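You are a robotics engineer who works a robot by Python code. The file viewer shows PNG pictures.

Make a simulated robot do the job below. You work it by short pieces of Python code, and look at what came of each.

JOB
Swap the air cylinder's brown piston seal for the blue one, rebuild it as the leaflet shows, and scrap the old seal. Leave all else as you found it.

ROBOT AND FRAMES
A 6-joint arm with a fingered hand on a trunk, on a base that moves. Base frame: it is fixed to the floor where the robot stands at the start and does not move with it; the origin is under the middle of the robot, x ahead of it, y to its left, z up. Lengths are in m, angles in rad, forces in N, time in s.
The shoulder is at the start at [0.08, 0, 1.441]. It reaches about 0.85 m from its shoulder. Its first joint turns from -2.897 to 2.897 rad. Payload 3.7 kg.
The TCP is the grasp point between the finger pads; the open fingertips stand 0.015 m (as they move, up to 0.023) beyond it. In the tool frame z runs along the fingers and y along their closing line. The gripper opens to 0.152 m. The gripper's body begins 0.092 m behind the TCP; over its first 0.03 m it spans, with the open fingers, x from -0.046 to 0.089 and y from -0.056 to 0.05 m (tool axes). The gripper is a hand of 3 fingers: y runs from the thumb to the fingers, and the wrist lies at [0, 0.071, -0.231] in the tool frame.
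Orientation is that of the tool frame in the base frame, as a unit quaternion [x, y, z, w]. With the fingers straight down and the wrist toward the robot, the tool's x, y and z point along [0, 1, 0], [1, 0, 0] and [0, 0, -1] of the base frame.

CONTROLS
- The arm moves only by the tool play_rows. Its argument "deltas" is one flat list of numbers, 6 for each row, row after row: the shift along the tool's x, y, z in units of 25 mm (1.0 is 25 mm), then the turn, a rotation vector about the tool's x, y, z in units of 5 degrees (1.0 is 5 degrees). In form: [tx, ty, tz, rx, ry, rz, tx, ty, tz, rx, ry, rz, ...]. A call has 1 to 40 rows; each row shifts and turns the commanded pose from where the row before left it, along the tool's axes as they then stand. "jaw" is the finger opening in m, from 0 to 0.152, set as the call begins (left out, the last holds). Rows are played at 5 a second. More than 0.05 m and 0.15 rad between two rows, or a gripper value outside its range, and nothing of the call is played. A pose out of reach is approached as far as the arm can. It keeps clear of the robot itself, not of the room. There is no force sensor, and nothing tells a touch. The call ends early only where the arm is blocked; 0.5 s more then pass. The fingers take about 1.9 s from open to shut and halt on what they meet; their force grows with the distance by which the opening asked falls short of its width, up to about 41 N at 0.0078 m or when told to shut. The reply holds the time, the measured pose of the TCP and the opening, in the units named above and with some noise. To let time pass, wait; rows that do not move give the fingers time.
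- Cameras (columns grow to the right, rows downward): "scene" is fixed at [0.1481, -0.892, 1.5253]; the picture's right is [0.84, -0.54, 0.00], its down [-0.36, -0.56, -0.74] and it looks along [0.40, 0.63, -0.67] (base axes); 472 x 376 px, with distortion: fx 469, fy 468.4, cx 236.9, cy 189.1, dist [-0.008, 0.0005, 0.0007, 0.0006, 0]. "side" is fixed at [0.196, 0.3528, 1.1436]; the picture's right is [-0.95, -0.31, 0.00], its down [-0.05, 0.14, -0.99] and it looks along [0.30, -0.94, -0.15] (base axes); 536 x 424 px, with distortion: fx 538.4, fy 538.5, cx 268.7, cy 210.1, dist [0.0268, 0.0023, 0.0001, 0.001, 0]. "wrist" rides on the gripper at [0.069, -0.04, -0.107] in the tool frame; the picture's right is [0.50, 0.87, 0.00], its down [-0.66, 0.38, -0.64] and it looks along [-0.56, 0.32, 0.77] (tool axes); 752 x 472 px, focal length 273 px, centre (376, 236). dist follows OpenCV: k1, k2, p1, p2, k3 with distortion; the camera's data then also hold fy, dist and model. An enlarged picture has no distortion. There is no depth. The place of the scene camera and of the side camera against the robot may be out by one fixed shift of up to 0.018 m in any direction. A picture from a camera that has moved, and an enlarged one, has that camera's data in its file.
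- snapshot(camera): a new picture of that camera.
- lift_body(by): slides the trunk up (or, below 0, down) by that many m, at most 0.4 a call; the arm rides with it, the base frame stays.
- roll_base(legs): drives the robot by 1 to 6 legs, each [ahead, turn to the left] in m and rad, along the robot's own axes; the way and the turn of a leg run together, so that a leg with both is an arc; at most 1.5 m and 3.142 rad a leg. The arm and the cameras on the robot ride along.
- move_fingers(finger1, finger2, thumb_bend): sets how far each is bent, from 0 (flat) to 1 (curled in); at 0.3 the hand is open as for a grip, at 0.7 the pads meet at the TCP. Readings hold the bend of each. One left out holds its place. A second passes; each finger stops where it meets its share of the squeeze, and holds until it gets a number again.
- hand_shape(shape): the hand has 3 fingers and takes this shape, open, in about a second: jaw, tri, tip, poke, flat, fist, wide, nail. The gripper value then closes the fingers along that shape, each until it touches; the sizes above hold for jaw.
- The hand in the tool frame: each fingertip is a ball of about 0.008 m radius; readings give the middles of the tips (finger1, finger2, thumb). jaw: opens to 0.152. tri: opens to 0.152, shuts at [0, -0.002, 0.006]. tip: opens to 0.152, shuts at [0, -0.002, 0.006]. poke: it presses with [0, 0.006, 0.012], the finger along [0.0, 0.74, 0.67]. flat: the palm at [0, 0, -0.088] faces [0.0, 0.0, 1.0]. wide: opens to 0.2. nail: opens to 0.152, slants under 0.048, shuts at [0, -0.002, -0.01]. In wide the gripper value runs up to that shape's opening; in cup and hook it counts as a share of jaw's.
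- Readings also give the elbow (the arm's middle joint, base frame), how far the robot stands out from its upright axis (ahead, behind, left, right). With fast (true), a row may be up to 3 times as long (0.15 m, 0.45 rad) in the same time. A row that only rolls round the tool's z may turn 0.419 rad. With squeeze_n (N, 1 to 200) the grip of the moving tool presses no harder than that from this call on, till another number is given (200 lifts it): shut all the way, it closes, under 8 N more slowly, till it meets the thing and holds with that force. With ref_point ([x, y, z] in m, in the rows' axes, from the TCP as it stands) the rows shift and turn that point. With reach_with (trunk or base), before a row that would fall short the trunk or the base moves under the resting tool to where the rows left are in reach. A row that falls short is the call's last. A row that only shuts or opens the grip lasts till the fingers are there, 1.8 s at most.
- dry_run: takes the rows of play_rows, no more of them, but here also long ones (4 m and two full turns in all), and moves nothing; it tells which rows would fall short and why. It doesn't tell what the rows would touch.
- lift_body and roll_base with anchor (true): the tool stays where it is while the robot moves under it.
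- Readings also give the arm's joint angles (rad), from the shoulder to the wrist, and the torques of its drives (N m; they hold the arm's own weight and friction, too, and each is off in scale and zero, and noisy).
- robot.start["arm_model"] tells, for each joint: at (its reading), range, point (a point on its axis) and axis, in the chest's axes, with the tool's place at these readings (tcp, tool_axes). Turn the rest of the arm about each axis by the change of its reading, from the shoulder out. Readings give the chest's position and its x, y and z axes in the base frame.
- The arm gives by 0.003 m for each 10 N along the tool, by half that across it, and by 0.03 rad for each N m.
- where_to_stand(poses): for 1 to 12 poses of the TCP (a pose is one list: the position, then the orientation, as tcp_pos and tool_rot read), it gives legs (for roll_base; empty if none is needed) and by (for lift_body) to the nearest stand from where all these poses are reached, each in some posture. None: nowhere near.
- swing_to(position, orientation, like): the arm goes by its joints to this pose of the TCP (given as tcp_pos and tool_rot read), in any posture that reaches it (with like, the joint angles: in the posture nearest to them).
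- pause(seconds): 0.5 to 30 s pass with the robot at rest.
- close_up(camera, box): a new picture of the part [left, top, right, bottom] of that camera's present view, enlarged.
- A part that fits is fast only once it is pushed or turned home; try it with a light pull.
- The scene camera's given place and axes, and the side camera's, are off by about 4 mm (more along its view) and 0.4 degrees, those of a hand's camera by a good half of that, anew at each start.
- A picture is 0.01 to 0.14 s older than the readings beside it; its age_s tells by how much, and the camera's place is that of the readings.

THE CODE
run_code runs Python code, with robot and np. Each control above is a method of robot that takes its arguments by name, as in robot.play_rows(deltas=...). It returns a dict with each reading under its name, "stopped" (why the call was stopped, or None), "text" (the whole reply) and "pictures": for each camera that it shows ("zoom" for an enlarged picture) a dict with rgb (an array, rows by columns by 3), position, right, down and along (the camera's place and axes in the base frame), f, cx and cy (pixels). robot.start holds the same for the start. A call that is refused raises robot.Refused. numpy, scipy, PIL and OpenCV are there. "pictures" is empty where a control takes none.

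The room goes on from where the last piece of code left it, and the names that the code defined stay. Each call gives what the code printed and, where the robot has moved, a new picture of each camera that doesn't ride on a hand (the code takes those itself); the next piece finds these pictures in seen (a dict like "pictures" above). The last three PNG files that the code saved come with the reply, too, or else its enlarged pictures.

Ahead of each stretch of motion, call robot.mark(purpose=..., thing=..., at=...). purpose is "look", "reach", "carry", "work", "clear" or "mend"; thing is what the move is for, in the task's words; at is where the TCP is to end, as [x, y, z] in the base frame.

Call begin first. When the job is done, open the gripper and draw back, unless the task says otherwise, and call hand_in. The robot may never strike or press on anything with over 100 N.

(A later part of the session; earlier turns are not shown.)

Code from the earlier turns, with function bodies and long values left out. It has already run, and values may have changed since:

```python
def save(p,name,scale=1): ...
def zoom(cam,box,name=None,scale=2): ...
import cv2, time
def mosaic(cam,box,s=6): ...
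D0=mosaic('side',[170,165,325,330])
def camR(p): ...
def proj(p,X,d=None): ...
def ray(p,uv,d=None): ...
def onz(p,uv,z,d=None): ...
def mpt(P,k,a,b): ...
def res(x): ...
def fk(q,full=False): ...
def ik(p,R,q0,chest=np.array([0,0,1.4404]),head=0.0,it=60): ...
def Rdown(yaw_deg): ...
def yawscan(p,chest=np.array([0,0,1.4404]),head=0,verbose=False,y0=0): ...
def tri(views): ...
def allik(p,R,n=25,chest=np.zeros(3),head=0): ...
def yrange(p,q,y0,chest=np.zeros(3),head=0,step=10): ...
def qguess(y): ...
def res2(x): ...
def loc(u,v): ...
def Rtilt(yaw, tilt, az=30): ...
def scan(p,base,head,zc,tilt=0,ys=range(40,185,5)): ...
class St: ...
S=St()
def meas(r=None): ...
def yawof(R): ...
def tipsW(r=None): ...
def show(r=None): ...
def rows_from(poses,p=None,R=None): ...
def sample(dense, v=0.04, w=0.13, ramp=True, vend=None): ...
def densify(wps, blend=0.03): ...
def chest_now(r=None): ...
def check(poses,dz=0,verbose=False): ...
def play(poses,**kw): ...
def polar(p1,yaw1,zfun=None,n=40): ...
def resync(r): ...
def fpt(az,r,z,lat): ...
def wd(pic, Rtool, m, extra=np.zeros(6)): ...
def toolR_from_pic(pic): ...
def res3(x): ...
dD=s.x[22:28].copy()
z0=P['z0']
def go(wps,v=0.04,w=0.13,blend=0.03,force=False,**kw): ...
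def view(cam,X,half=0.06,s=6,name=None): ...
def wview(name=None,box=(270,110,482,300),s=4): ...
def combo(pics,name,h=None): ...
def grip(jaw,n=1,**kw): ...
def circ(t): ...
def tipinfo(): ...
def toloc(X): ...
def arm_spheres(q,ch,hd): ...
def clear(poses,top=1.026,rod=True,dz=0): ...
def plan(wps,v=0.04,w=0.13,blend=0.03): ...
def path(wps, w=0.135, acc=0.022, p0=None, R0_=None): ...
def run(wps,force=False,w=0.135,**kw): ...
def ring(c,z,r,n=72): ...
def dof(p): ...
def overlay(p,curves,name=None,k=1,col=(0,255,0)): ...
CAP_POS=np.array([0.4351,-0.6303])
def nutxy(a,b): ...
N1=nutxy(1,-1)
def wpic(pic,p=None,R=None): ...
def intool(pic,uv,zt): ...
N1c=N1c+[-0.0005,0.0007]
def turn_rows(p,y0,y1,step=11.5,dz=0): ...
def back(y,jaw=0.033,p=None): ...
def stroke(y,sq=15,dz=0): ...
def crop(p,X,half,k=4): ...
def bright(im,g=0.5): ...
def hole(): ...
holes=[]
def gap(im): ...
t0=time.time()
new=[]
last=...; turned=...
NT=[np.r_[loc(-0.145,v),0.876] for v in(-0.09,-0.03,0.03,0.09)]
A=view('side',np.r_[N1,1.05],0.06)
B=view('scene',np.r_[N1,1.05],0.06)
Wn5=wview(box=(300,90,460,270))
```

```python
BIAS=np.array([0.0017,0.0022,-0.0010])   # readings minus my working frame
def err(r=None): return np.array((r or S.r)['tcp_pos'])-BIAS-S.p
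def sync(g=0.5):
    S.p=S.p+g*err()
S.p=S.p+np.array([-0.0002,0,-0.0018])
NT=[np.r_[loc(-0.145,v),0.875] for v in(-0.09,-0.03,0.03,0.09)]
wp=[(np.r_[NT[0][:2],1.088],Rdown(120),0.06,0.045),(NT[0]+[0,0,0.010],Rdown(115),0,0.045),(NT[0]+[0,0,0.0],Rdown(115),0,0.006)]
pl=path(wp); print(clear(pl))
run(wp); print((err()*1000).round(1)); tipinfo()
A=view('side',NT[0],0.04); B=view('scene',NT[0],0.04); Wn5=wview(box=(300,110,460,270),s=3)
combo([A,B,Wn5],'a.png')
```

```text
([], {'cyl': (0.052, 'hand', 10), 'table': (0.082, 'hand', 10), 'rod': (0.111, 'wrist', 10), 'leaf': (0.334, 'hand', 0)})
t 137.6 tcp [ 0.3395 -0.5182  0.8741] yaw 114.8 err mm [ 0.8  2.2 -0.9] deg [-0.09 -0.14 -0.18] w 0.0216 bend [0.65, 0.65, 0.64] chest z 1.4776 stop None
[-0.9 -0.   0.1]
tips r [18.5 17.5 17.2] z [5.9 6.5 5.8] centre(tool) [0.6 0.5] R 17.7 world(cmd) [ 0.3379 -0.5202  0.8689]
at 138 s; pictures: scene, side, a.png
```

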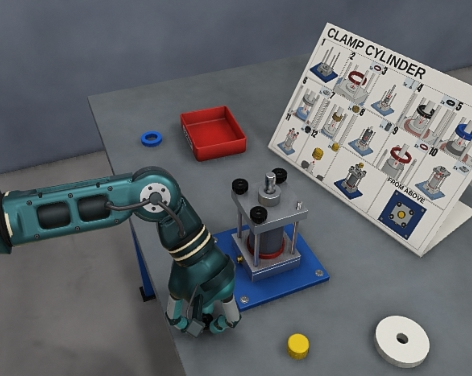

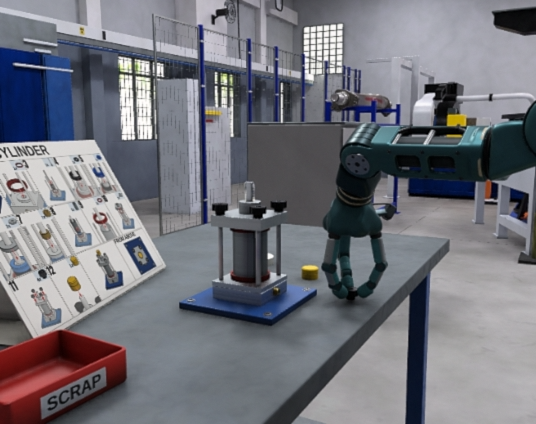

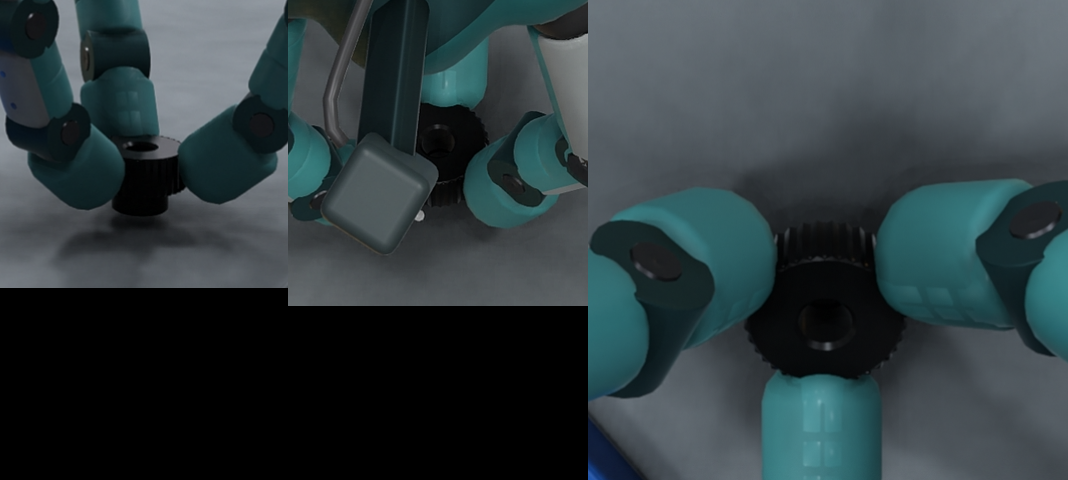

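```python
A2=view('side',np.r_[CAP_POS,0.868],0.03); B2=view('scene',np.r_[CAP_POS,0.868],0.03)
cv_=[ring(CAP_POS,z0,0.0158),ring(CAP_POS,z0+0.023,0.0145)]
n_=[0.3379,-0.5202]
combo([overlay(A2,cv_,k=2),overlay(B2,cv_,k=2),overlay(A,[ring(n_,z0,0.0078),ring(n_,z0+0.0184,0.013)],k=2)],'a.png')
```

```text
at 138 s; pictures: a.png
```

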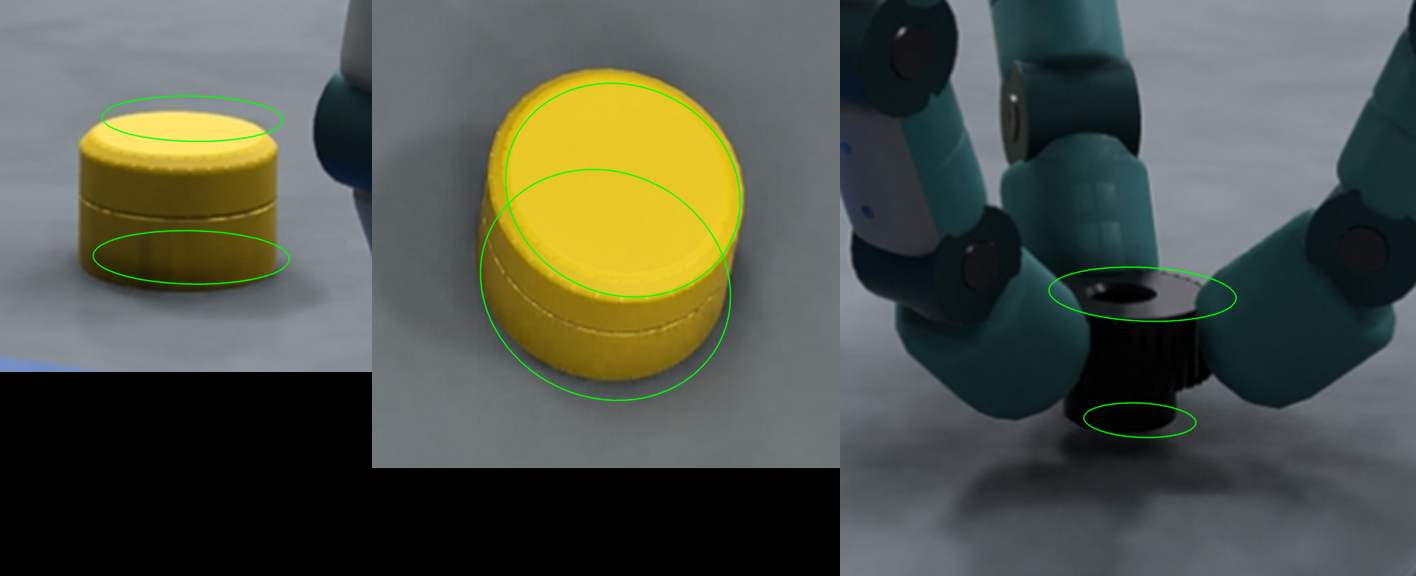

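```python
run([(S.p-[0,0,0.0022],S.R,0,0.004)])
NUT_T={1:S.p.copy()}
robot.mark(purpose='clear',thing='first thumb nut',at=(S.p+[0,0,0.05]).tolist())
N2=nutxy(1,1)+(N1c-N1)*0.6
wp=[(np.r_[S.p[:2],0.91],S.R,0.01,0.03),(np.r_[S.p[:2],1.09],Rdown(118),0.06,0.045),(np.r_[N2,1.09],Rdown(100),0.025,0.045),(np.r_[N2,1.046],Rdown(70),0,0.025)]
pl=[(S.p,S.R)]+path(wp); print(len(pl),clear(pl))
```

```text
t 138.2 tcp [ 0.3403 -0.5168  0.8725] yaw 114.8 err mm [ 1.6  3.6 -0.3] deg [-0.11 -0.02 -0.18] w 0.0216 bend [0.65, 0.65, 0.64] chest z 1.4776 stop None
16 ([], {'cyl': (0.052, 'hand', 1), 'table': (0.08, 'hand', 0), 'rod': (0.079, 'cam', 15), 'leaf': (0.276, 'hand', 15)})
at 138 s; pictures: scene, side
```

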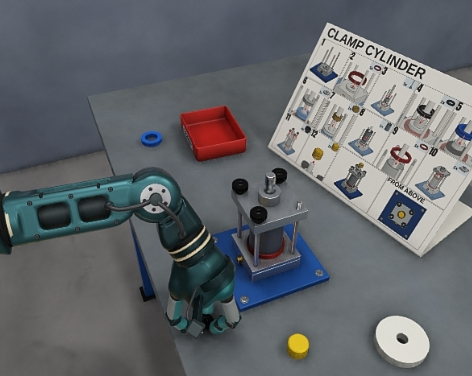

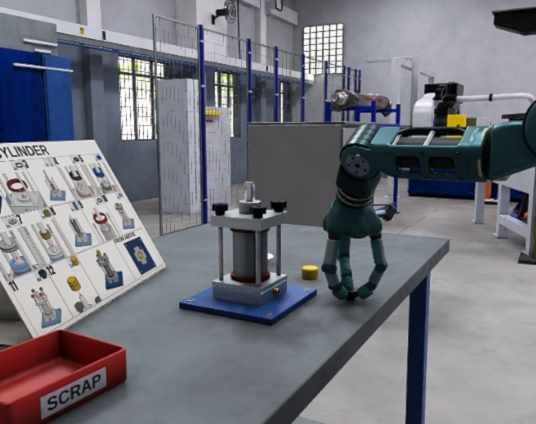

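```python
robot.mark(purpose='reach',thing='second thumb nut',at=[*N2,1.026])
play(pl,jaw=0.034); show(); print((err()*1000).round(1))
def wshot(box=(280,100,480,300),s=4):
    m=mosaic('wrist',list(box),s); m['pose']=(S.p.copy(),S.R.copy()); return m
Wm=wshot(); A=view('side',NT[0],0.03)
combo([overlay(wpic(Wm),[ring(N2,1.0242,0.013),ring(N2,1.0242,0.0048)]),A],'a.png')
```

```text
t 142.7 tcp [ 0.5394 -0.4291  1.0446] yaw 69.6 err mm [ 2.5  2.4 -1.4] deg [ 0.09 -0.13 -0.39] w 0.0337 bend [0.61, 0.61, 0.61] chest z 1.4776 stop None
[ 0.8  0.2 -0.4]
at 143 s; pictures: scene, side, a.png
```

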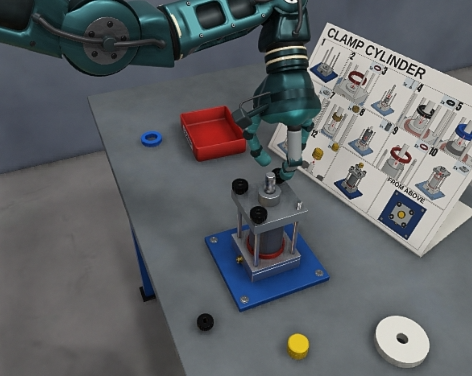

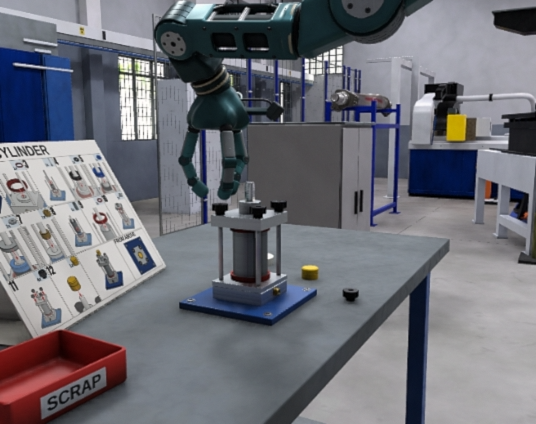

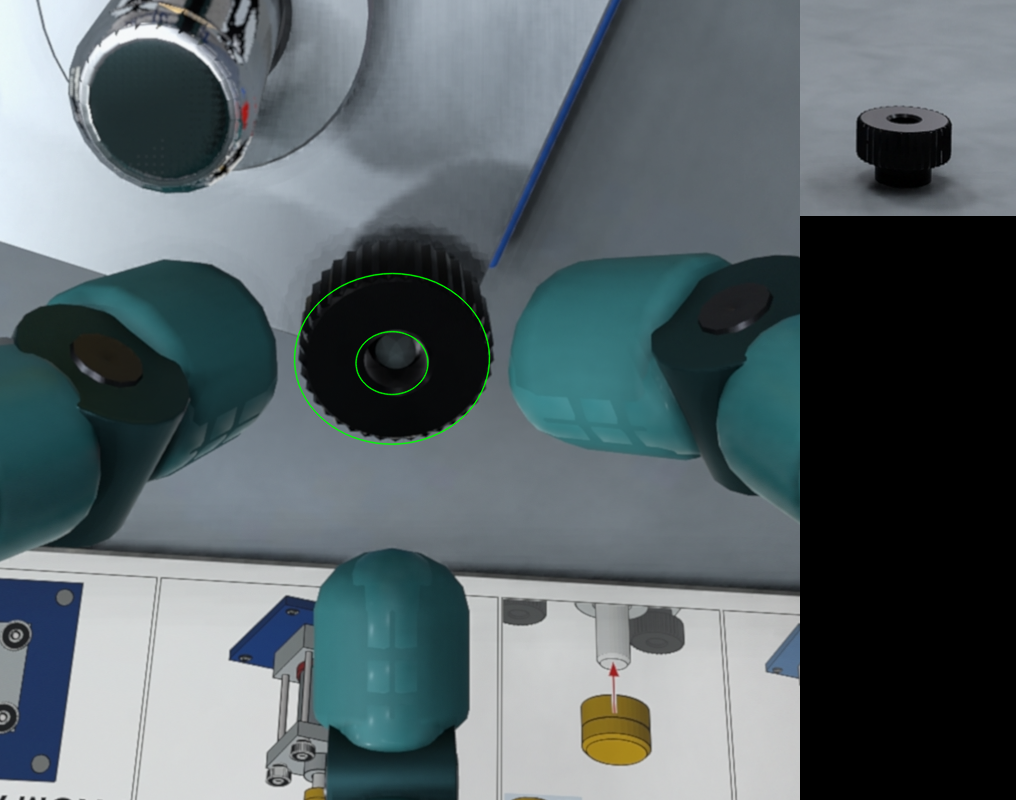

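```python
def finger_pts(p,R,rt):
    out=[]
    for az,r in zip((30,150,270),np.broadcast_to(rt,3)):
        pip=(0.041+0.53*r,-0.037-0.33*r); dip=(r+0.015,-0.009-0.3*max(r-0.021,0))
        segs=[((r+0.0015,0.006),(r+0.0115,-0.0025),0.0095),(dip,pip,0.0097),(pip,(0.039,-0.092),0.0112)]
        for a,b,rad in segs:
            for t in np.linspace(0,1,5):
                out.append(np.r_[p+R@fpt(az,a[0]+(b[0]-a[0])*t,a[1]+(b[1]-a[1])*t,0),rad,az])
    return np.array(out)
def cyl_d(F,c,r,top,bot=0.8):
    dr=np.linalg.norm(F[:,:2]-c,axis=1)-r; dz=np.maximum(F[:,2]-top,bot-F[:,2])
    return (np.where((dr<0)&(dz<0),np.maximum(dr,dz),np.hypot(np.maximum(dr,0),np.maximum(dz,0)))-F[:,3]).min()
NXY={1:N1c,2:N2,3:nutxy(-1,1)+(N1c-N1)*0.6,4:nutxy(-1,-1)+(N1c-N1)*0.6}
CCn=np.mean([NXY[k] for k in NXY],0)
def fclear(poses,rt,me,present):
    ob={'boss':(CCn,0.0178,1.0245),'rod':(CCn,0.008,1.057)}
    for k in NXY:
        if k!=me: ob['n%d'%k]=(NXY[k],0.013,1.0245) if k in present else (NXY[k],0.004,1.019)
    return {n:round(min(cyl_d(finger_pts(p,R,rt),*o) for p,R in poses)*1000,1) for n,o in ob.items()}
def orbit(c,z,yaw,sgn,nf,D=0.0175,rc=0.0245,al=30,first=0,na=3,dz=0.0):
    # each fingertip in turn rolls along the nut's rim; sgn +1 = anticlockwise from above
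    out=[]; R=Rdown(yaw)
    for k in range(nf):
        e=np.radians(yaw+60-sgn*120*(first+k))
        for th in np.radians(np.linspace(-al,al,na+1))*sgn:
            h=D*np.array([np.cos(e+th),np.sin(e+th)])-rc*np.array([np.cos(e),np.sin(e)])
            out.append((np.r_[c+h,z+dz*k],R))
    return out
N2=N2+0.0005*np.array([np.cos(np.radians(100)),np.sin(np.radians(100))]); NXY[2]=N2
robot.mark(purpose='work',thing='unscrew the second thumb nut',at=[*N2,1.026])
run([(np.r_[N2,1.0262],Rdown(70),0,0.012)])
stroke(122); tipinfo(); back(95); show()
for y in(85,95,105): 
    o=orbit(N2,1.027,y,1,3); print(y,fclear(o,0.0245,2,[3,4]),check(o)[0])
print('stroke ends',fclear([(np.r_[N2,1.0262],Rdown(y)) for y in(66,124)],0.0245,2,[3,4]))
XN=np.r_[N2,1.016]
A=view('side',XN,0.025); combo([bright(crop(D0,XN,70,3)),bright(crop(A,XN,70,3)),overlay(wpic(wshot(box=(320,140,440,260))),[ring(N2,1.0244,0.013)])],'a.png')
```

```text
t 143.6 tcp [ 0.5396 -0.4287  1.0233] yaw 69.6 err mm [ 2.8  2.3 -2.9] deg [ 0.09 -0.13 -0.39] w 0.0337 bend [0.61, 0.61, 0.61] chest z 1.4776 stop None
tips r [18.9 17.3 18. ] z [6.  6.9 5.9] centre(tool) [1.  0.1] R 18.1 world(cmd) [ 0.536  -0.4315  1.0199]
t 147.9 tcp [ 0.5384 -0.4298  1.0264] yaw 94.8 err mm [1.6 1.2 0.2] deg [ 0.13 -0.34 -0.19] w 0.0334 bend [0.61, 0.61, 0.62] chest z 1.4769 stop None
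85 {'boss': np.float64(-1.9), 'rod': np.float64(7.6), 'n1': np.float64(11.4), 'n3': np.float64(7.5), 'n4': np.float64(46.9)} []
95 {'boss': np.float64(2.8), 'rod': np.float64(12.6), 'n1': np.float64(13.6), 'n3': np.float64(2.0), 'n4': np.float64(51.9)} []
105 {'boss': np.float64(-1.6), 'rod': np.float64(8.0), 'n1': np.float64(18.9), 'n3': np.float64(-0.3), 'n4': np.float64(46.8)} []
stroke ends {'boss': np.float64(-0.4), 'rod': np.float64(7.4), 'n1': np.float64(24.5), 'n3': np.float64(12.8), 'n4': np.float64(46.0)}
at 148 s; pictures: scene, side, a.png
```

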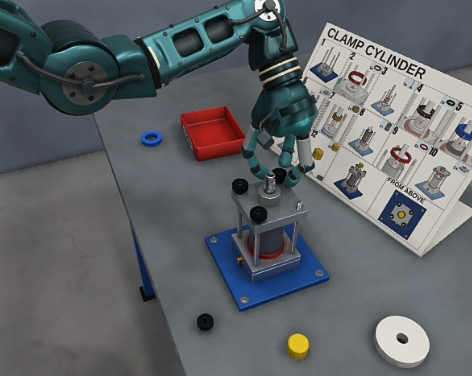

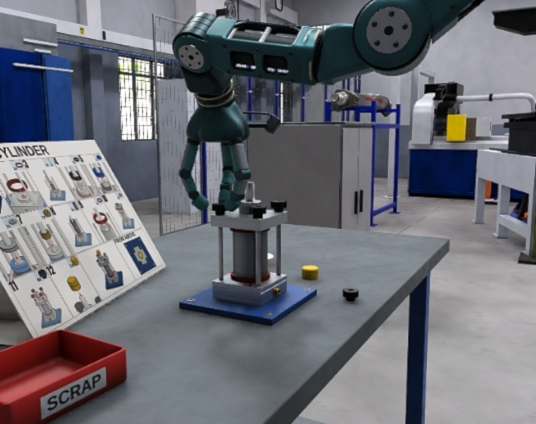

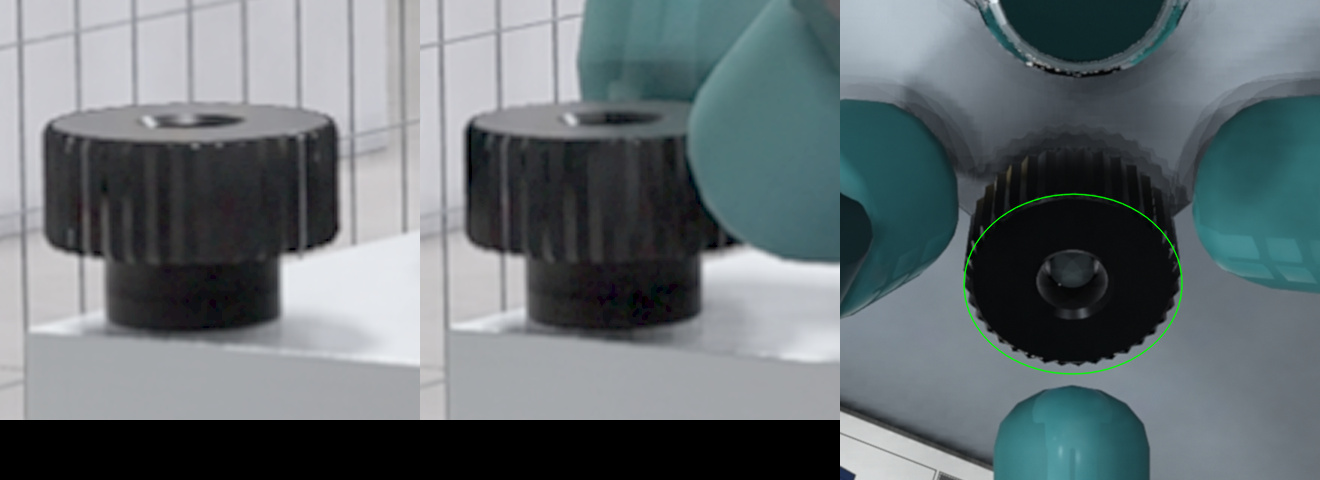

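```python
def rise(XN,ref,cur,half=7,win=(-16,30)):
    # vertical shift of the neck's lower edge in the side picture (mm)
    def prof(p):
        uv=proj(p,XN,dD)[0]; k=4
        M=np.array([[1,0,half-uv[0]],[0,k,k*(20-uv[1])]]); im=cv2.warpAffine(p['rgb'].mean(2).astype(np.float32),M,(2*half,k*80),flags=cv2.INTER_CUBIC); return im.mean(1)
    out=[]
    for p in(ref,cur):
        g=prof(p); d=np.diff(cv2.GaussianBlur(g[:,None],(0,0),2)[:,0]); lo=4*20; i=lo+np.argmax(g[lo:]>g[lo:lo+20].mean()+18); j=i-8+np.argmax(d[i-8:i+8]); out.append(j/4)
    dist=np.dot(XN-cur['position'],cur['along']); return (out[0]-out[1])*dist/cur['f']*1000
print(rise(XN,D0,A))
o=orbit(N2,1.0245,95,1,3); print(fclear(o,0.0245,2,[3,4]))
t=S.r['time_s']; play(o+[(np.r_[N2,1.0245],Rdown(95))]); show(); print(S.r['time_s']-t)
A=view('side',XN,0.025); print(rise(XN,D0,A)); combo([bright(crop(D0,XN,70,3)),bright(crop(A,XN,70,3)),overlay(wpic(wshot(box=(320,140,440,260))),[ring(N2,1.025,0.013)])],'a.png')
```

```text
-0.3328247667031884
{'boss': np.float64(2.8), 'rod': np.float64(12.6), 'n1': np.float64(12.6), 'n3': np.float64(1.1), 'n4': np.float64(51.7)}
t 151.0 tcp [ 0.5396 -0.4294  1.0257] yaw 95.2 err mm [2.8 1.6 1.2] deg [ 0.24 -0.22  0.16] w 0.0339 bend [0.62, 0.62, 0.61] chest z 1.4784 stop None
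3.0999999999999943
-0.3328247667031884
at 151 s; pictures: scene, side, a.png
```

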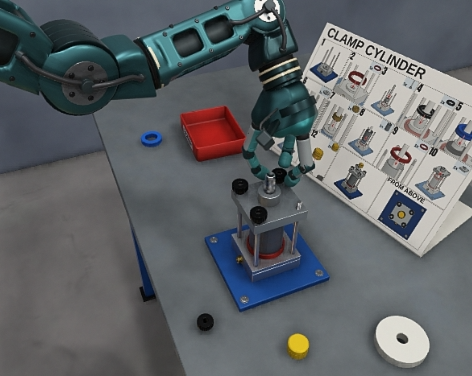

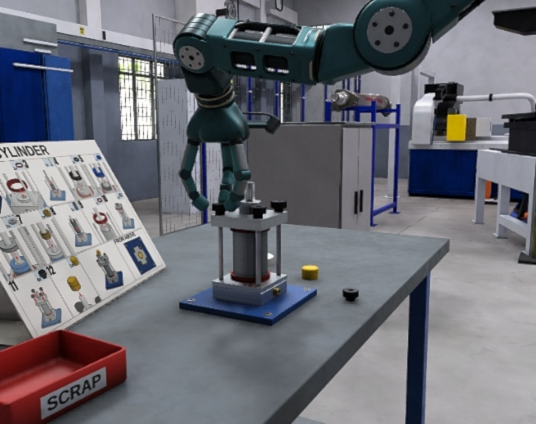

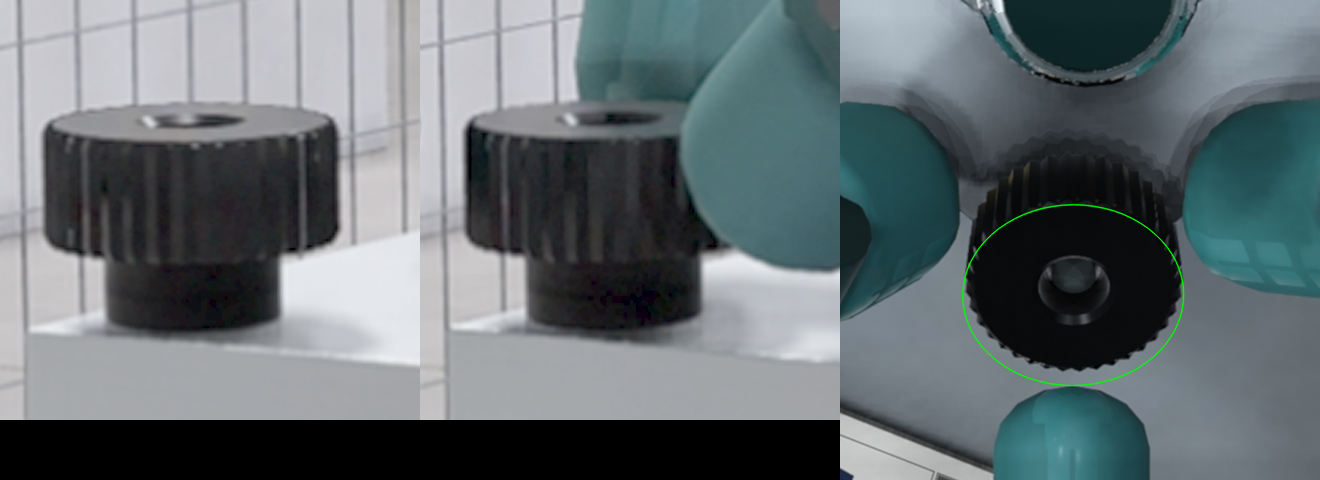

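```python
S.p=S.p+np.array([0.0003,0,0.002])
o=orbit(N2,1.0240,95,1,3,D=0.0153); print(fclear(o,0.0245,2,[3,4]))
A0=A
t=S.r['time_s']; play(o+[(np.r_[N2,1.0240],Rdown(95))],squeeze_n=25); show(); tipinfo()
A=view('side',XN,0.025); combo([bright(crop(A0,XN,70,3)),bright(crop(A,XN,70,3)),overlay(wpic(wshot(box=(320,140,440,260))),[ring(N2,1.025,0.013)])],'a.png')
```

```text
{'boss': np.float64(1.7), 'rod': np.float64(11.5), 'n1': np.float64(11.3), 'n3': np.float64(-0.2), 'n4': np.float64(50.2)}
t 154.1 tcp [ 0.539  -0.4286  1.0228] yaw 94.8 err mm [ 2.2  2.4 -1.2] deg [ 0.11  0.12 -0.19] w 0.0315 bend [0.61, 0.62, 0.62] chest z 1.4784 stop None
tips r [24.  25.1 21.4] z [6. 6. 6.] centre(tool) [-0.6  2.1] R 23.6 world(cmd) [ 0.5372 -0.4288  1.018 ]
at 154 s; pictures: scene, side, a.png
```

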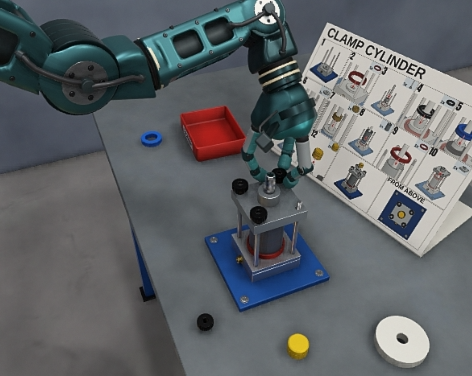

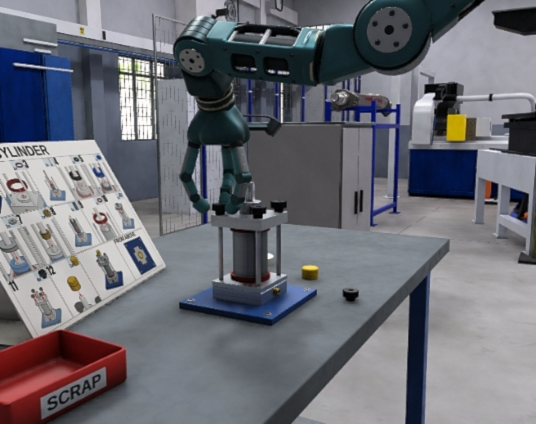

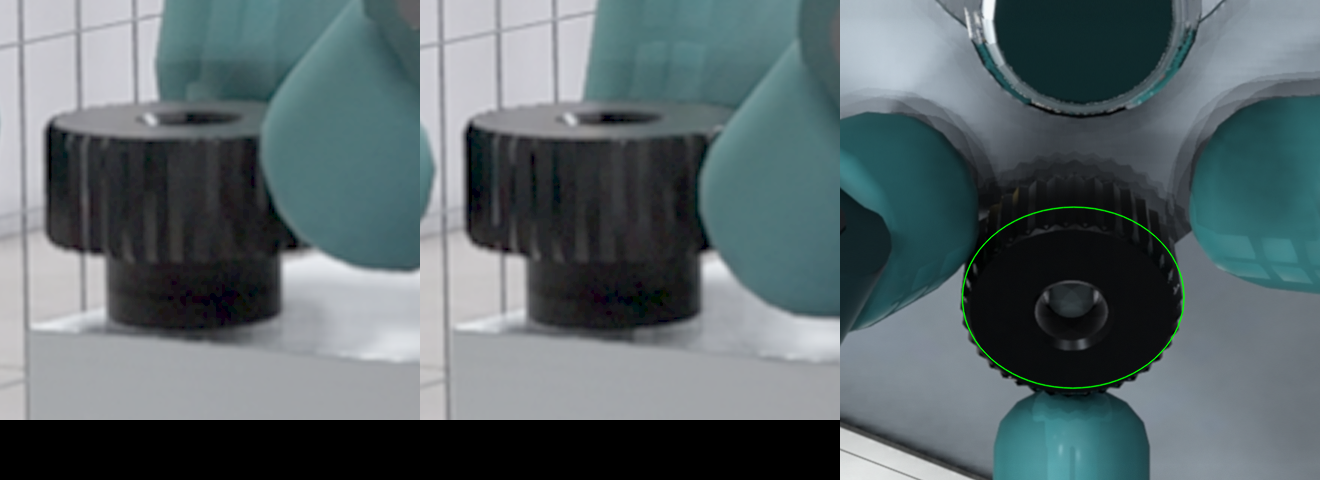

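```python
ch,hd=chest_now(); print(ch,hd)
def yrange2(p,tilt,az,ch,hd,y0=130):
    q=np.array(S.r['joint angles']); q,e=ik(p,Rtilt(y0,tilt,az),q,ch,hd); lo=hi=y0
    if e>1e-3: return None
    for sg in(1,-1):
        qq=q.copy()
        for y in range(y0,y0+sg*330,sg*3):
            qn,e=ik(p,Rtilt(y,tilt,az),qq,ch,hd,it=15)
            if e>3e-4: break
            qq=qn; lo=min(lo,y); hi=max(hi,y)
    return lo,hi
for k in(3,4):
    for bk in(0,0.025,0.05):
        c2=ch-bk*np.array([np.cos(hd),np.sin(hd),0])
        print(k,bk,[(t,yrange2(np.r_[NXY[k],1.026],t,270,c2,hd)) for t in(0,4,7,10,13)])
```

```text
[-0.0668 -0.3351  1.4784] -0.32194029571369986
3 0 [(0, (73, 163)), (4, (73, 163)), (7, (73, 163)), (10, (73, 163)), (13, (70, 163))]
3 0.025 [(0, (64, 163)), (4, (64, 163)), (7, (64, 163)), (10, (64, 163)), (13, (61, 163))]
3 0.05 [(0, (37, 163)), (4, (46, 163)), (7, (49, 163)), (10, (49, 163)), (13, (49, 163))]
4 0 [(0, (64, 154)), (4, (64, 154)), (7, (64, 154)), (10, (64, 154)), (13, (61, 154))]
4 0.025 [(0, (55, 154)), (4, (55, 154)), (7, (55, 154)), (10, (55, 154)), (13, (52, 154))]
4 0.05 [(0, (31, 154)), (4, (34, 154)), (7, (37, 154)), (10, (40, 154)), (13, (40, 154))]
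at 154 s; pictures: none, as the robot has not moved
```

```python
def roll_rows(p0,p1,y0,y1,lead,step):
    d=y1-y0; n=max(2,int(np.ceil(abs(d)/step+0.7))); wts=np.ones(n); wts[0]=0.75; wts[-1]=0.55
    f=np.r_[np.arange(1,lead+1)*0.4/abs(d), np.cumsum(wts)/wts.sum()]
    return [(p0+(p1-p0)*k,Rdown(y0+d*k)) for k in f]
def cyc_open(y,p,jaw=0.031): return play(roll_rows(S.p.copy(),np.array(p),yawof(S.R),y,2,19),jaw=jaw)
def cyc_turn(y,dz=0,sq=15): return play(roll_rows(S.p.copy(),S.p+[0,0,dz],yawof(S.R),y,3,16),jaw=0.0,squeeze_n=sq)
def nut_px(im):
    # centre of the nut's hole in the hole() crop, by the chamfer's lower band
    return gap(im)[0]
def unscrew(xy,ya,yb,turned,nmax,zbase=1.0247,first_open=True,pull_from=1020):
    new=[]; last=None; free=False
    for i in range(nmax):
        z=zbase+turned/360*0.00125
        if first_open or i>0:
            cyc_open(ya,np.r_[xy,z]); e=err(); S.p=S.p+0.25*np.clip(e,-0.002,0.002)
        pull=turned+(yb-ya)>=pull_from
        cyc_turn(yb,dz=0.0022 if pull else 0.0002); turned+=yb-ya; h=hole(); new.append(h); g=gap(h)
        c,rr=circ(S.r['fingertips'])
        print(turned,g,S.r['time_s'],(err()*1000).round(1),(c*1000).round(1),S.r['joint torques'][3],S.r['stopped'] or '')
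        if S.r['stopped']: break
        if pull and last is not None and abs(g[1]-last)>6: free=True; break
        last=g[1]
    return turned,new,free
print(fclear([(np.r_[N2,1.025],Rdown(y)) for y in(64,126)],0.0235,2,[3,4]),check([(np.r_[N2,1.026],Rdown(y)) for y in(80,70,64,60)])[0])
turned,new,free=unscrew(N2,65,126,55,6); combo(new,'a.png')
A=view('side',XN,0.025); combo([bright(crop(D0,XN,70,3)),bright(crop(A,XN,70,3))],'b.png')
```

```text
{'boss': np.float64(-1.7), 'rod': np.float64(6.0), 'n1': np.float64(25.2), 'n3': np.float64(13.5), 'n4': np.float64(45.2)} []
116 (228, 52) 157.7 [ 1.2 -0.9 -1.3] [-0.4  0. ] 5.73 
177 (230, 53) 161.3 [ 0.  -0.3 -0.7] [ 0.5 -0. ] 5.76 
238 (227, 100) 165.1 [ 0.4  0.2 -1.5] [-0.6 -0.3] 5.21 
299 (225, 56) 168.9 [ 1.1 -0.5 -0.9] [ 0.4 -0.1] 5.9 
360 (223, 58) 172.6 [ 0.1  0.2 -1.3] [ 1.  -0.9] 6.44 
421 (217, 59) 176.3 [-0.4  1.4 -1.8] [ 0.3 -0.1] 5.98
at 176 s; pictures: scene, side, a.png, b.png
```

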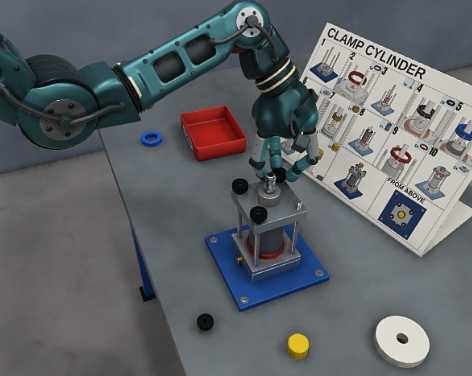

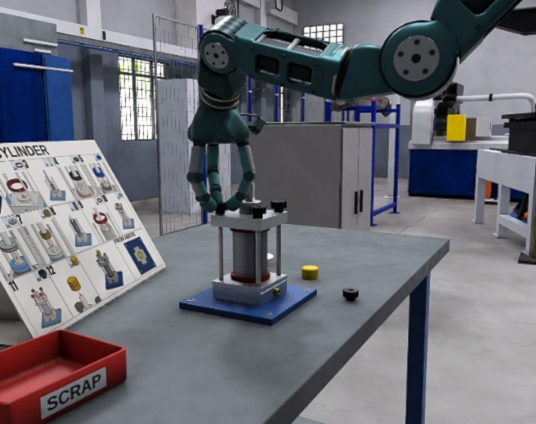

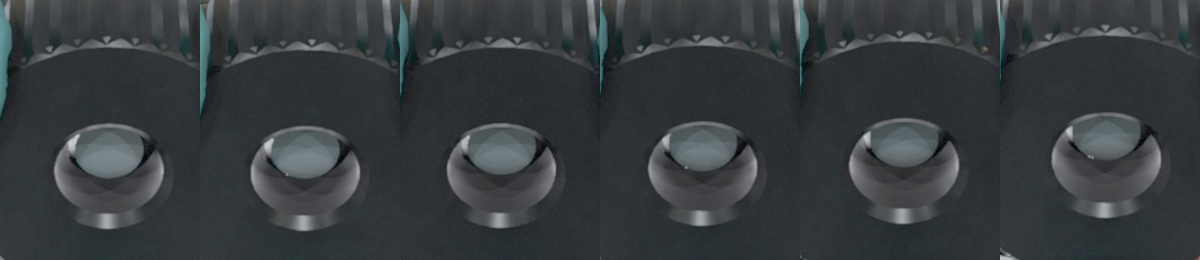

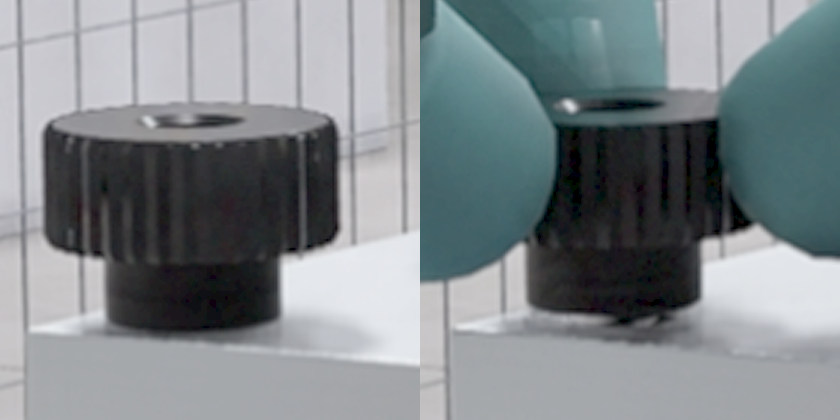

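```python
def gap(im):
    g=cv2.GaussianBlur(np.array(im.convert('L')).astype(np.float32),(0,0),1.2)
    col=g[90:258,95:120].mean(1); dc=np.diff(col)
    e2=np.argmin(dc[95:])+95
    lo=max(0,e2-84); seg=dc[lo:e2-35]; e1=np.argmin(seg)+lo
    return int(e2+90),(int(e2-e1) if seg.min()<-1.0 else 99)
print([gap(h) for h in holes[-9:]])
turned,new,free=unscrew(N2,65,126,turned,14); combo(new[-7:],'a.png'); print(free)
A=view('side',XN,0.025); combo([bright(crop(D0,XN,70,3)),bright(crop(A,XN,70,3))],'b.png')
```

```text
[(219, 64), (220, 66), (212, 67), (221, 67), (205, 68), (224, 71), (220, 72), (218, 73), (233, 99)]
482 (221, 60) 180.2 [-0.4 -0.3  0.1] [0.4 0.1] 5.51 
543 (219, 62) 184.1 [-0.7 -0.6 -1.5] [1.2 0.5] 6.09 
604 (223, 66) 187.7 [ 0.6  0.2 -0.9] [-0.3 -0.4] 5.47 
665 (216, 64) 191.3 [-0.1 -0.  -1.2] [ 1.1 -0.1] 6.47 
726 (222, 66) 194.8 [-0.8 -0.4 -1.4] [-0.4 -0.5] 6.84 
787 (216, 72) 198.4 [-0.3 -0.1 -0.3] [ 0.1 -0.3] 6.2 
848 (216, 76) 201.9 [0.5 1.  0.2] [-0.6 -0.9] 6.61 
909 (206, 74) 205.5 [ 1.   0.7 -0.8] [ 1.1 -0.4] 5.24 
970 (209, 84) 209.1 [-1.   0.1 -0.9] [-0.1 -1.5] 6.18 
1031 (213, 79) 212.9 [-0.3  0.8 -2.7] [ 0.4 -0.2] 6.85 
1092 (199, 81) 216.4 [ 0.9 -0.1 -3.1] [ 1.3 -1.1] 7.06 
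1153 (206, 84) 220.3 [0.4 0.2 0.9] [ 1.1 -0.1] 5.37 
1214 (220, 99) 223.9 [-0.3  0.5 -0.1] [-1.  -0.3] 5.47 
True
at 224 s; pictures: scene, side, a.png, b.png
```

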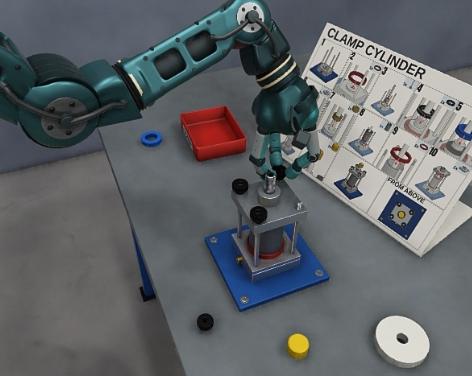

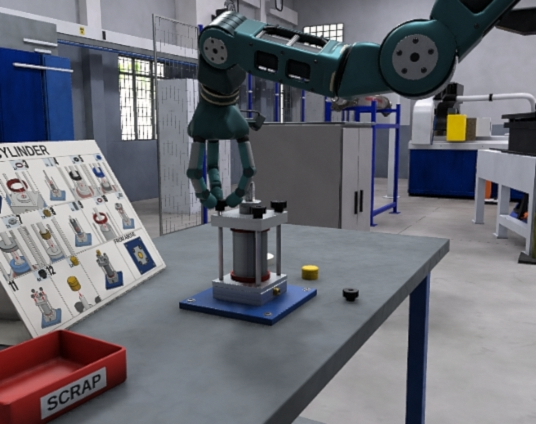

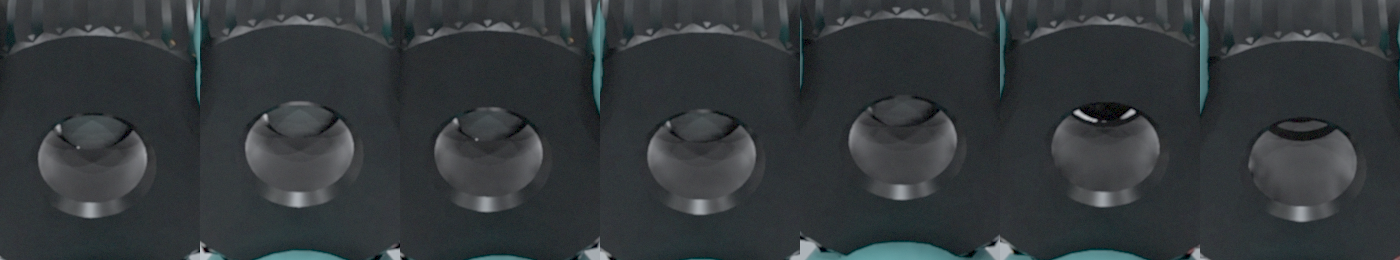

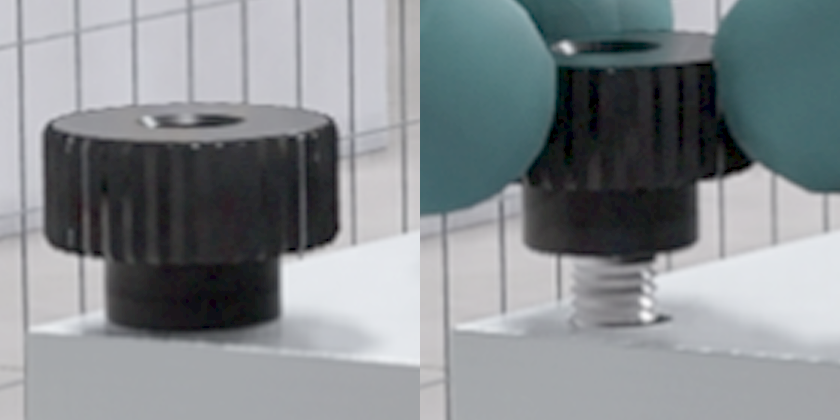

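```python
def carry_nut(k,zt=0.8748):
    T=np.r_[NT[k-1][:2],zt]
    robot.mark(purpose='carry',thing=['first','second','third','fourth'][k-1]+' thumb nut',at=T.tolist())
    y=yawof(S.R)
    wp=[(S.p+[0,0,0.012],S.R,0.003,0.010),(np.r_[S.p[:2],1.095],Rdown(0.5*(y+120)),0.02,0.04),(np.r_[T[:2],1.095],Rdown(124),0.06,0.045),(T+[0,0,0.010],Rdown(118),0,0.045),(T,Rdown(118),0,0.006)]
    print(clear(path(wp))); run(wp,squeeze_n=10); print((err()*1000).round(1)); tipinfo()
    A=view('side',T,0.035); n_=(S.p+S.R@np.r_[circ(S.r['fingertips'])[0],0])[:2]+[0.002,0.002]
    combo([overlay(A,[ring(n_,0.8565,0.0078)],k=2),wshot(box=(300,130,460,270),s=3)],'a.png')
carry_nut(2)
```

```text
([], {'cyl': (0.043, 'hand', 10), 'table': (0.082, 'hand', 13), 'rod': (0.077, 'cam', 0), 'leaf': (0.273, 'hand', 0)})
t 227.1 tcp [ 0.3515 -0.4607  0.8746] yaw 117.9 err mm [ 2.   0.7 -0.2] deg [ 0.06 -0.22 -0.12] w 0.0234 bend [0.65, 0.65, 0.64] chest z 1.4777 stop None
[ 0.3 -1.5  0.8]
tips r [18.6 18.9 18.5] z [6.2 5.8 4.7] centre(tool) [-0.2  0.2] R 18.7 world(cmd) [ 0.3496 -0.4611  0.8692]
at 227 s; pictures: scene, side, a.png
```

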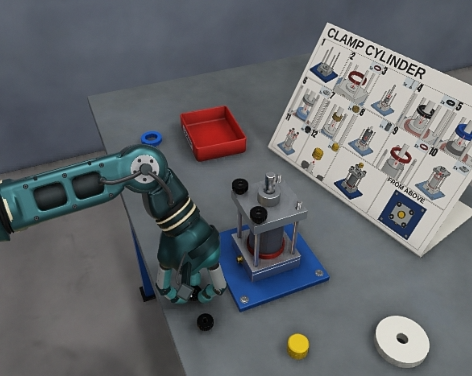

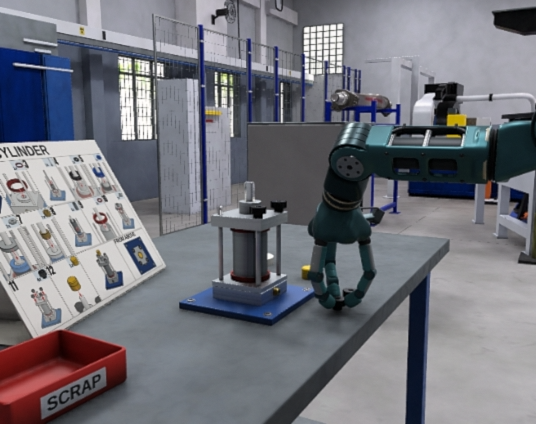

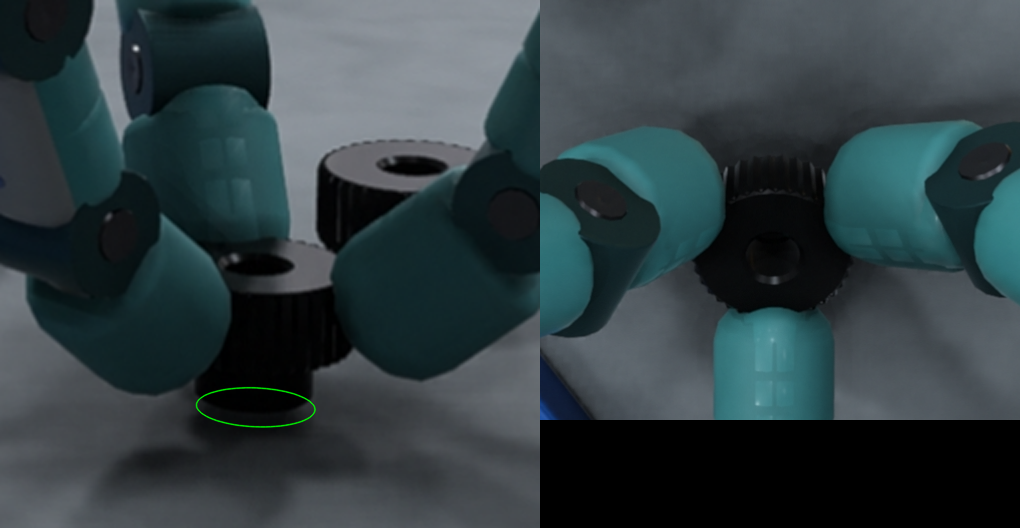

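```python
run([(S.p-[0,0,0.0024],S.R,0,0.004)]); NUT_T[2]=S.p.copy()
for k,ys in((3,(94,70,55,45,40,35)),(4,(68,55,45,35,30,25))):
    for bk in(0.035,0.045,0.055,0.062):
        c2=ch-bk*np.array([np.cos(hd),np.sin(hd),0]); q=np.array(S.r['joint angles']); o=[]
        for y in ys:
            q,e=ik(np.r_[NXY[k],1.025],Rdown(y),q,c2,hd); o.append((y,round(q[3],2),round(q[5],2)) if e<3e-4 else (y,None))
        print(k,bk,[tuple(float(v) if v is not None else v for v in a) for a in o])
```

```text
t 227.6 tcp [ 0.3513 -0.459   0.8724] yaw 118.1 err mm [ 1.8  2.4 -0. ] deg [0.11 0.03 0.13] w 0.0234 bend [0.65, 0.65, 0.64] chest z 1.4777 stop None
3 0.035 [(94.0, 1.22, -1.73), (70.0, 1.01, -1.92), (55.0, None), (45.0, None), (40.0, None), (35.0, None)]
3 0.045 [(94.0, 1.16, -1.7), (70.0, 0.93, -1.88), (55.0, 0.76, -1.96), (45.0, 0.62, -1.99), (40.0, 0.54, -2.0), (35.0, 0.45, -1.99)]
3 0.055 [(94.0, 1.09, -1.68), (70.0, 0.83, -1.84), (55.0, 0.62, -1.9), (45.0, 0.41, -1.89), (40.0, None), (35.0, None)]
3 0.062 [(94.0, 1.04, -1.65), (70.0, 0.76, -1.81), (55.0, 0.49, -1.85), (45.0, None), (40.0, None), (35.0, None)]
4 0.035 [(68.0, 1.05, -1.87), (55.0, 0.92, -1.96), (45.0, None), (35.0, None), (30.0, None), (25.0, None)]
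4 0.045 [(68.0, 0.97, -1.84), (55.0, 0.83, -1.92), (45.0, 0.7, -1.96), (35.0, 0.55, -1.98), (30.0, 0.45, -1.97), (25.0, 0.24, -1.89)]
4 0.055 [(68.0, 0.88, -1.8), (55.0, 0.71, -1.87), (45.0, 0.54, -1.89), (35.0, None), (30.0, None), (25.0, None)]
4 0.062 [(68.0, 0.81, -1.77), (55.0, 0.61, -1.82), (45.0, 0.31, -1.78), (35.0, None), (30.0, None), (25.0, None)]
at 228 s; pictures: scene, side
```

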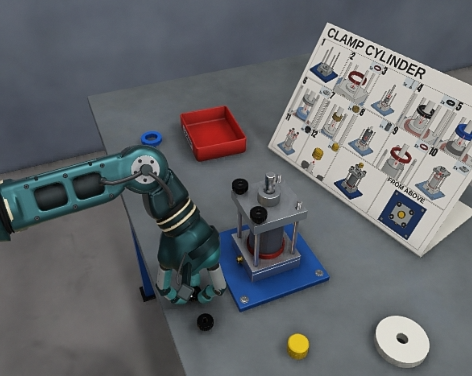

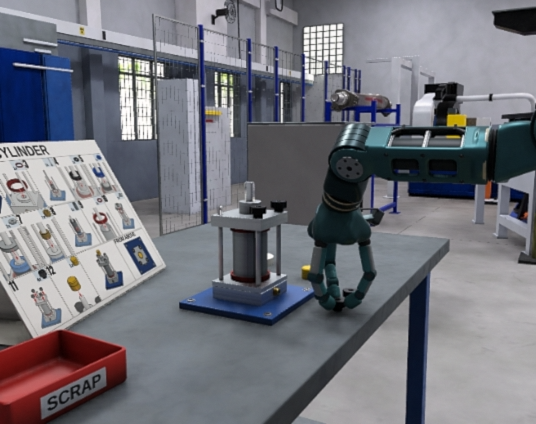

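```python
N3=NXY[3]
robot.mark(purpose='reach',thing='third thumb nut',at=[*N3,1.025])
wp=[(np.r_[S.p[:2],0.91],S.R,0.01,0.03),(np.r_[S.p[:2],1.085],Rdown(120),0.05,0.045),(np.r_[N3,1.085],Rdown(97),0,0.045)]
pl=[(S.p,S.R)]+path(wp); print(len(pl),clear(pl))
play(pl,jaw=0.033); show()
r=robot.roll_base(legs=[[-0.05,0]],anchor=True); S.r=r; show(); print(r['robot x, y, heading'],(err()*1000).round(1))
ch,hd=chest_now()
for k,ys in((3,(94,70,55,45,40,35)),(4,(68,55,45,35,30,25))):
    q=np.array(S.r['joint angles']); o=[]
    for y in ys:
        q,e=ik(np.r_[NXY[k],1.025]+BIAS,Rdown(y),q,ch,hd); o.append((y,round(q[3],2),round(q[5],2)) if e<3e-4 else (y,None))
    print(k,[tuple(float(v) if v is not None else v for v in a) for a in o])
Wm=wshot(box=(250,40,500,260),s=3)
overlay(wpic(Wm),[ring(N3,1.0242,0.013),ring(NXY[4],1.0242,0.013),ring(CCn,1.057,0.0062),ring(CCn,1.0245,0.0178)],'a.png')
```

```text
10 ([], {'cyl': (0.043, 'hand', 0), 'table': (0.079, 'hand', 0), 'rod': (0.112, 'wrist', 0), 'leaf': (0.346, 'hand', 0)})
t 231.0 tcp [ 0.4704 -0.4162  1.083 ] yaw 97.1 err mm [ 1.6  2.8 -2. ] deg [-0.23 -0.01  0.11] w 0.034 bend [0.62, 0.62, 0.61] chest z 1.4777 stop None
t 232.5 tcp [ 0.4685 -0.4148  1.0837] yaw 97.3 err mm [-0.3  4.2 -1.3] deg [0.11 0.01 0.34] w 0.034 bend [0.62, 0.62, 0.61] chest z 1.4772 stop None
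[-0.1174, -0.32, -0.318] [-2.   2.  -0.3]
3 [(94.0, 1.1, -1.68), (70.0, 0.85, -1.85), (55.0, 0.64, -1.92), (45.0, 0.45, -1.91), (40.0, None), (35.0, None)]
4 [(68.0, 0.89, -1.81), (55.0, 0.73, -1.88), (45.0, 0.57, -1.91), (35.0, None), (30.0, None), (25.0, None)]
at 232 s; pictures: scene, side, a.png
```

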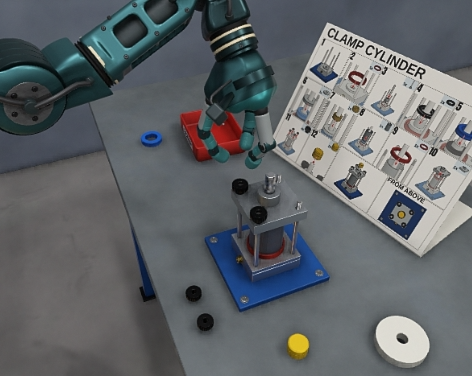

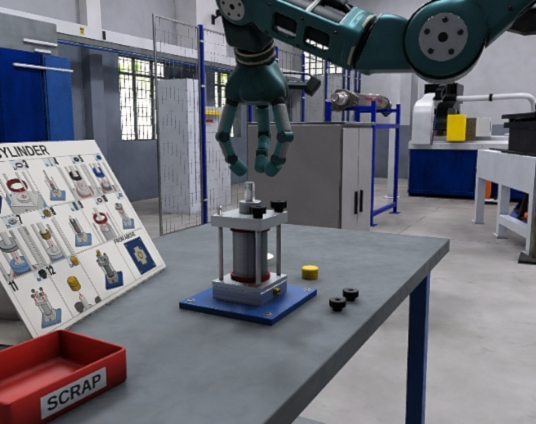

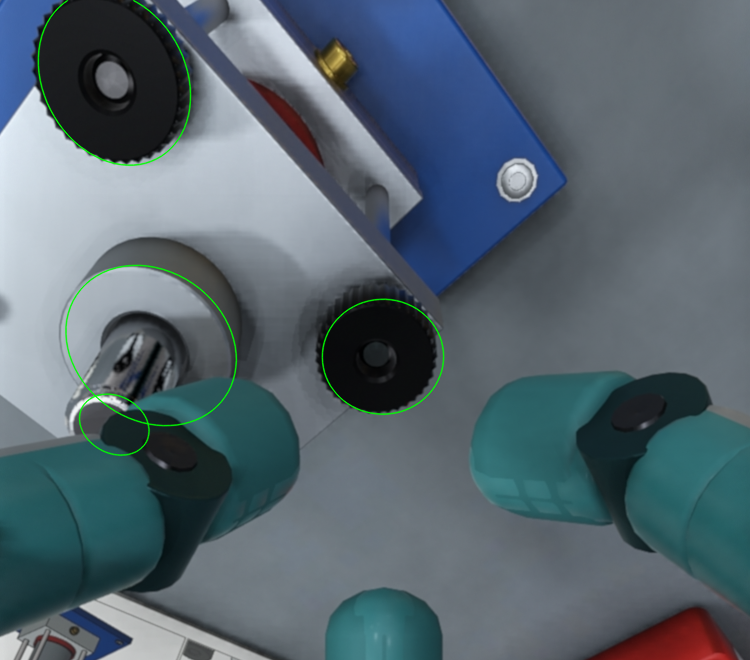

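```python
S.p=S.p+np.array([-0.0010,0.0012,0])
wp=[(np.r_[N3,1.05],Rdown(62),0.005,0.025),(np.r_[N3,1.0250],Rdown(45),0,0.012)]
pl=path(wp,w=0.14); print(robot.dry_run(deltas=rows_from(pl))['text'].split('\n')[0], fclear(pl+[(np.r_[N3,1.025],Rdown(97))],0.024,3,[4]))
robot.mark(purpose='work',thing='unscrew the third thumb nut',at=[*N3,1.025])
play(pl); show(); print((err()*1000).round(1),S.r['joint angles'])
Wm=wshot(box=(320,140,440,260)); im=overlay(wpic(Wm),[ring(N3,1.0242,0.013)])
turned,new,free=unscrew(N3,45,97,0,4,first_open=False); combo([im]+new,'a.png')
```

```text
every row is in reach {'boss': np.float64(-2.5), 'rod': np.float64(5.0), 'n1': np.float64(54.8), 'n2': np.float64(21.2), 'n4': np.float64(13.8)}
t 235.1 tcp [ 0.4698 -0.4174  1.0231] yaw 45.2 err mm [ 1.   1.6 -1.9] deg [-0.11  0.04  0.18] w 0.034 bend [0.62, 0.62, 0.61] chest z 1.4789 stop None
[-0.7 -0.6 -0.9] [-0.281, 0.958, 0.0, 0.532, -0.538, -1.951, -0.913]
52 (213, 49) 237.1 [-0.1  1.3 -1.1] [ 0.2 -1.1] 5.19 
104 (219, 50) 240.8 [-1.4 -0.2 -1.5] [ 1.  -0.9] 6.49 
156 (208, 51) 245.1 [ 1.6 -0.3 -1.9] [1.6 0.8] 6.03 
208 (207, 52) 248.7 [ 0.8 -0.1 -2. ] [2.3 0.7] 5.23
at 249 s; pictures: scene, side, a.png
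```

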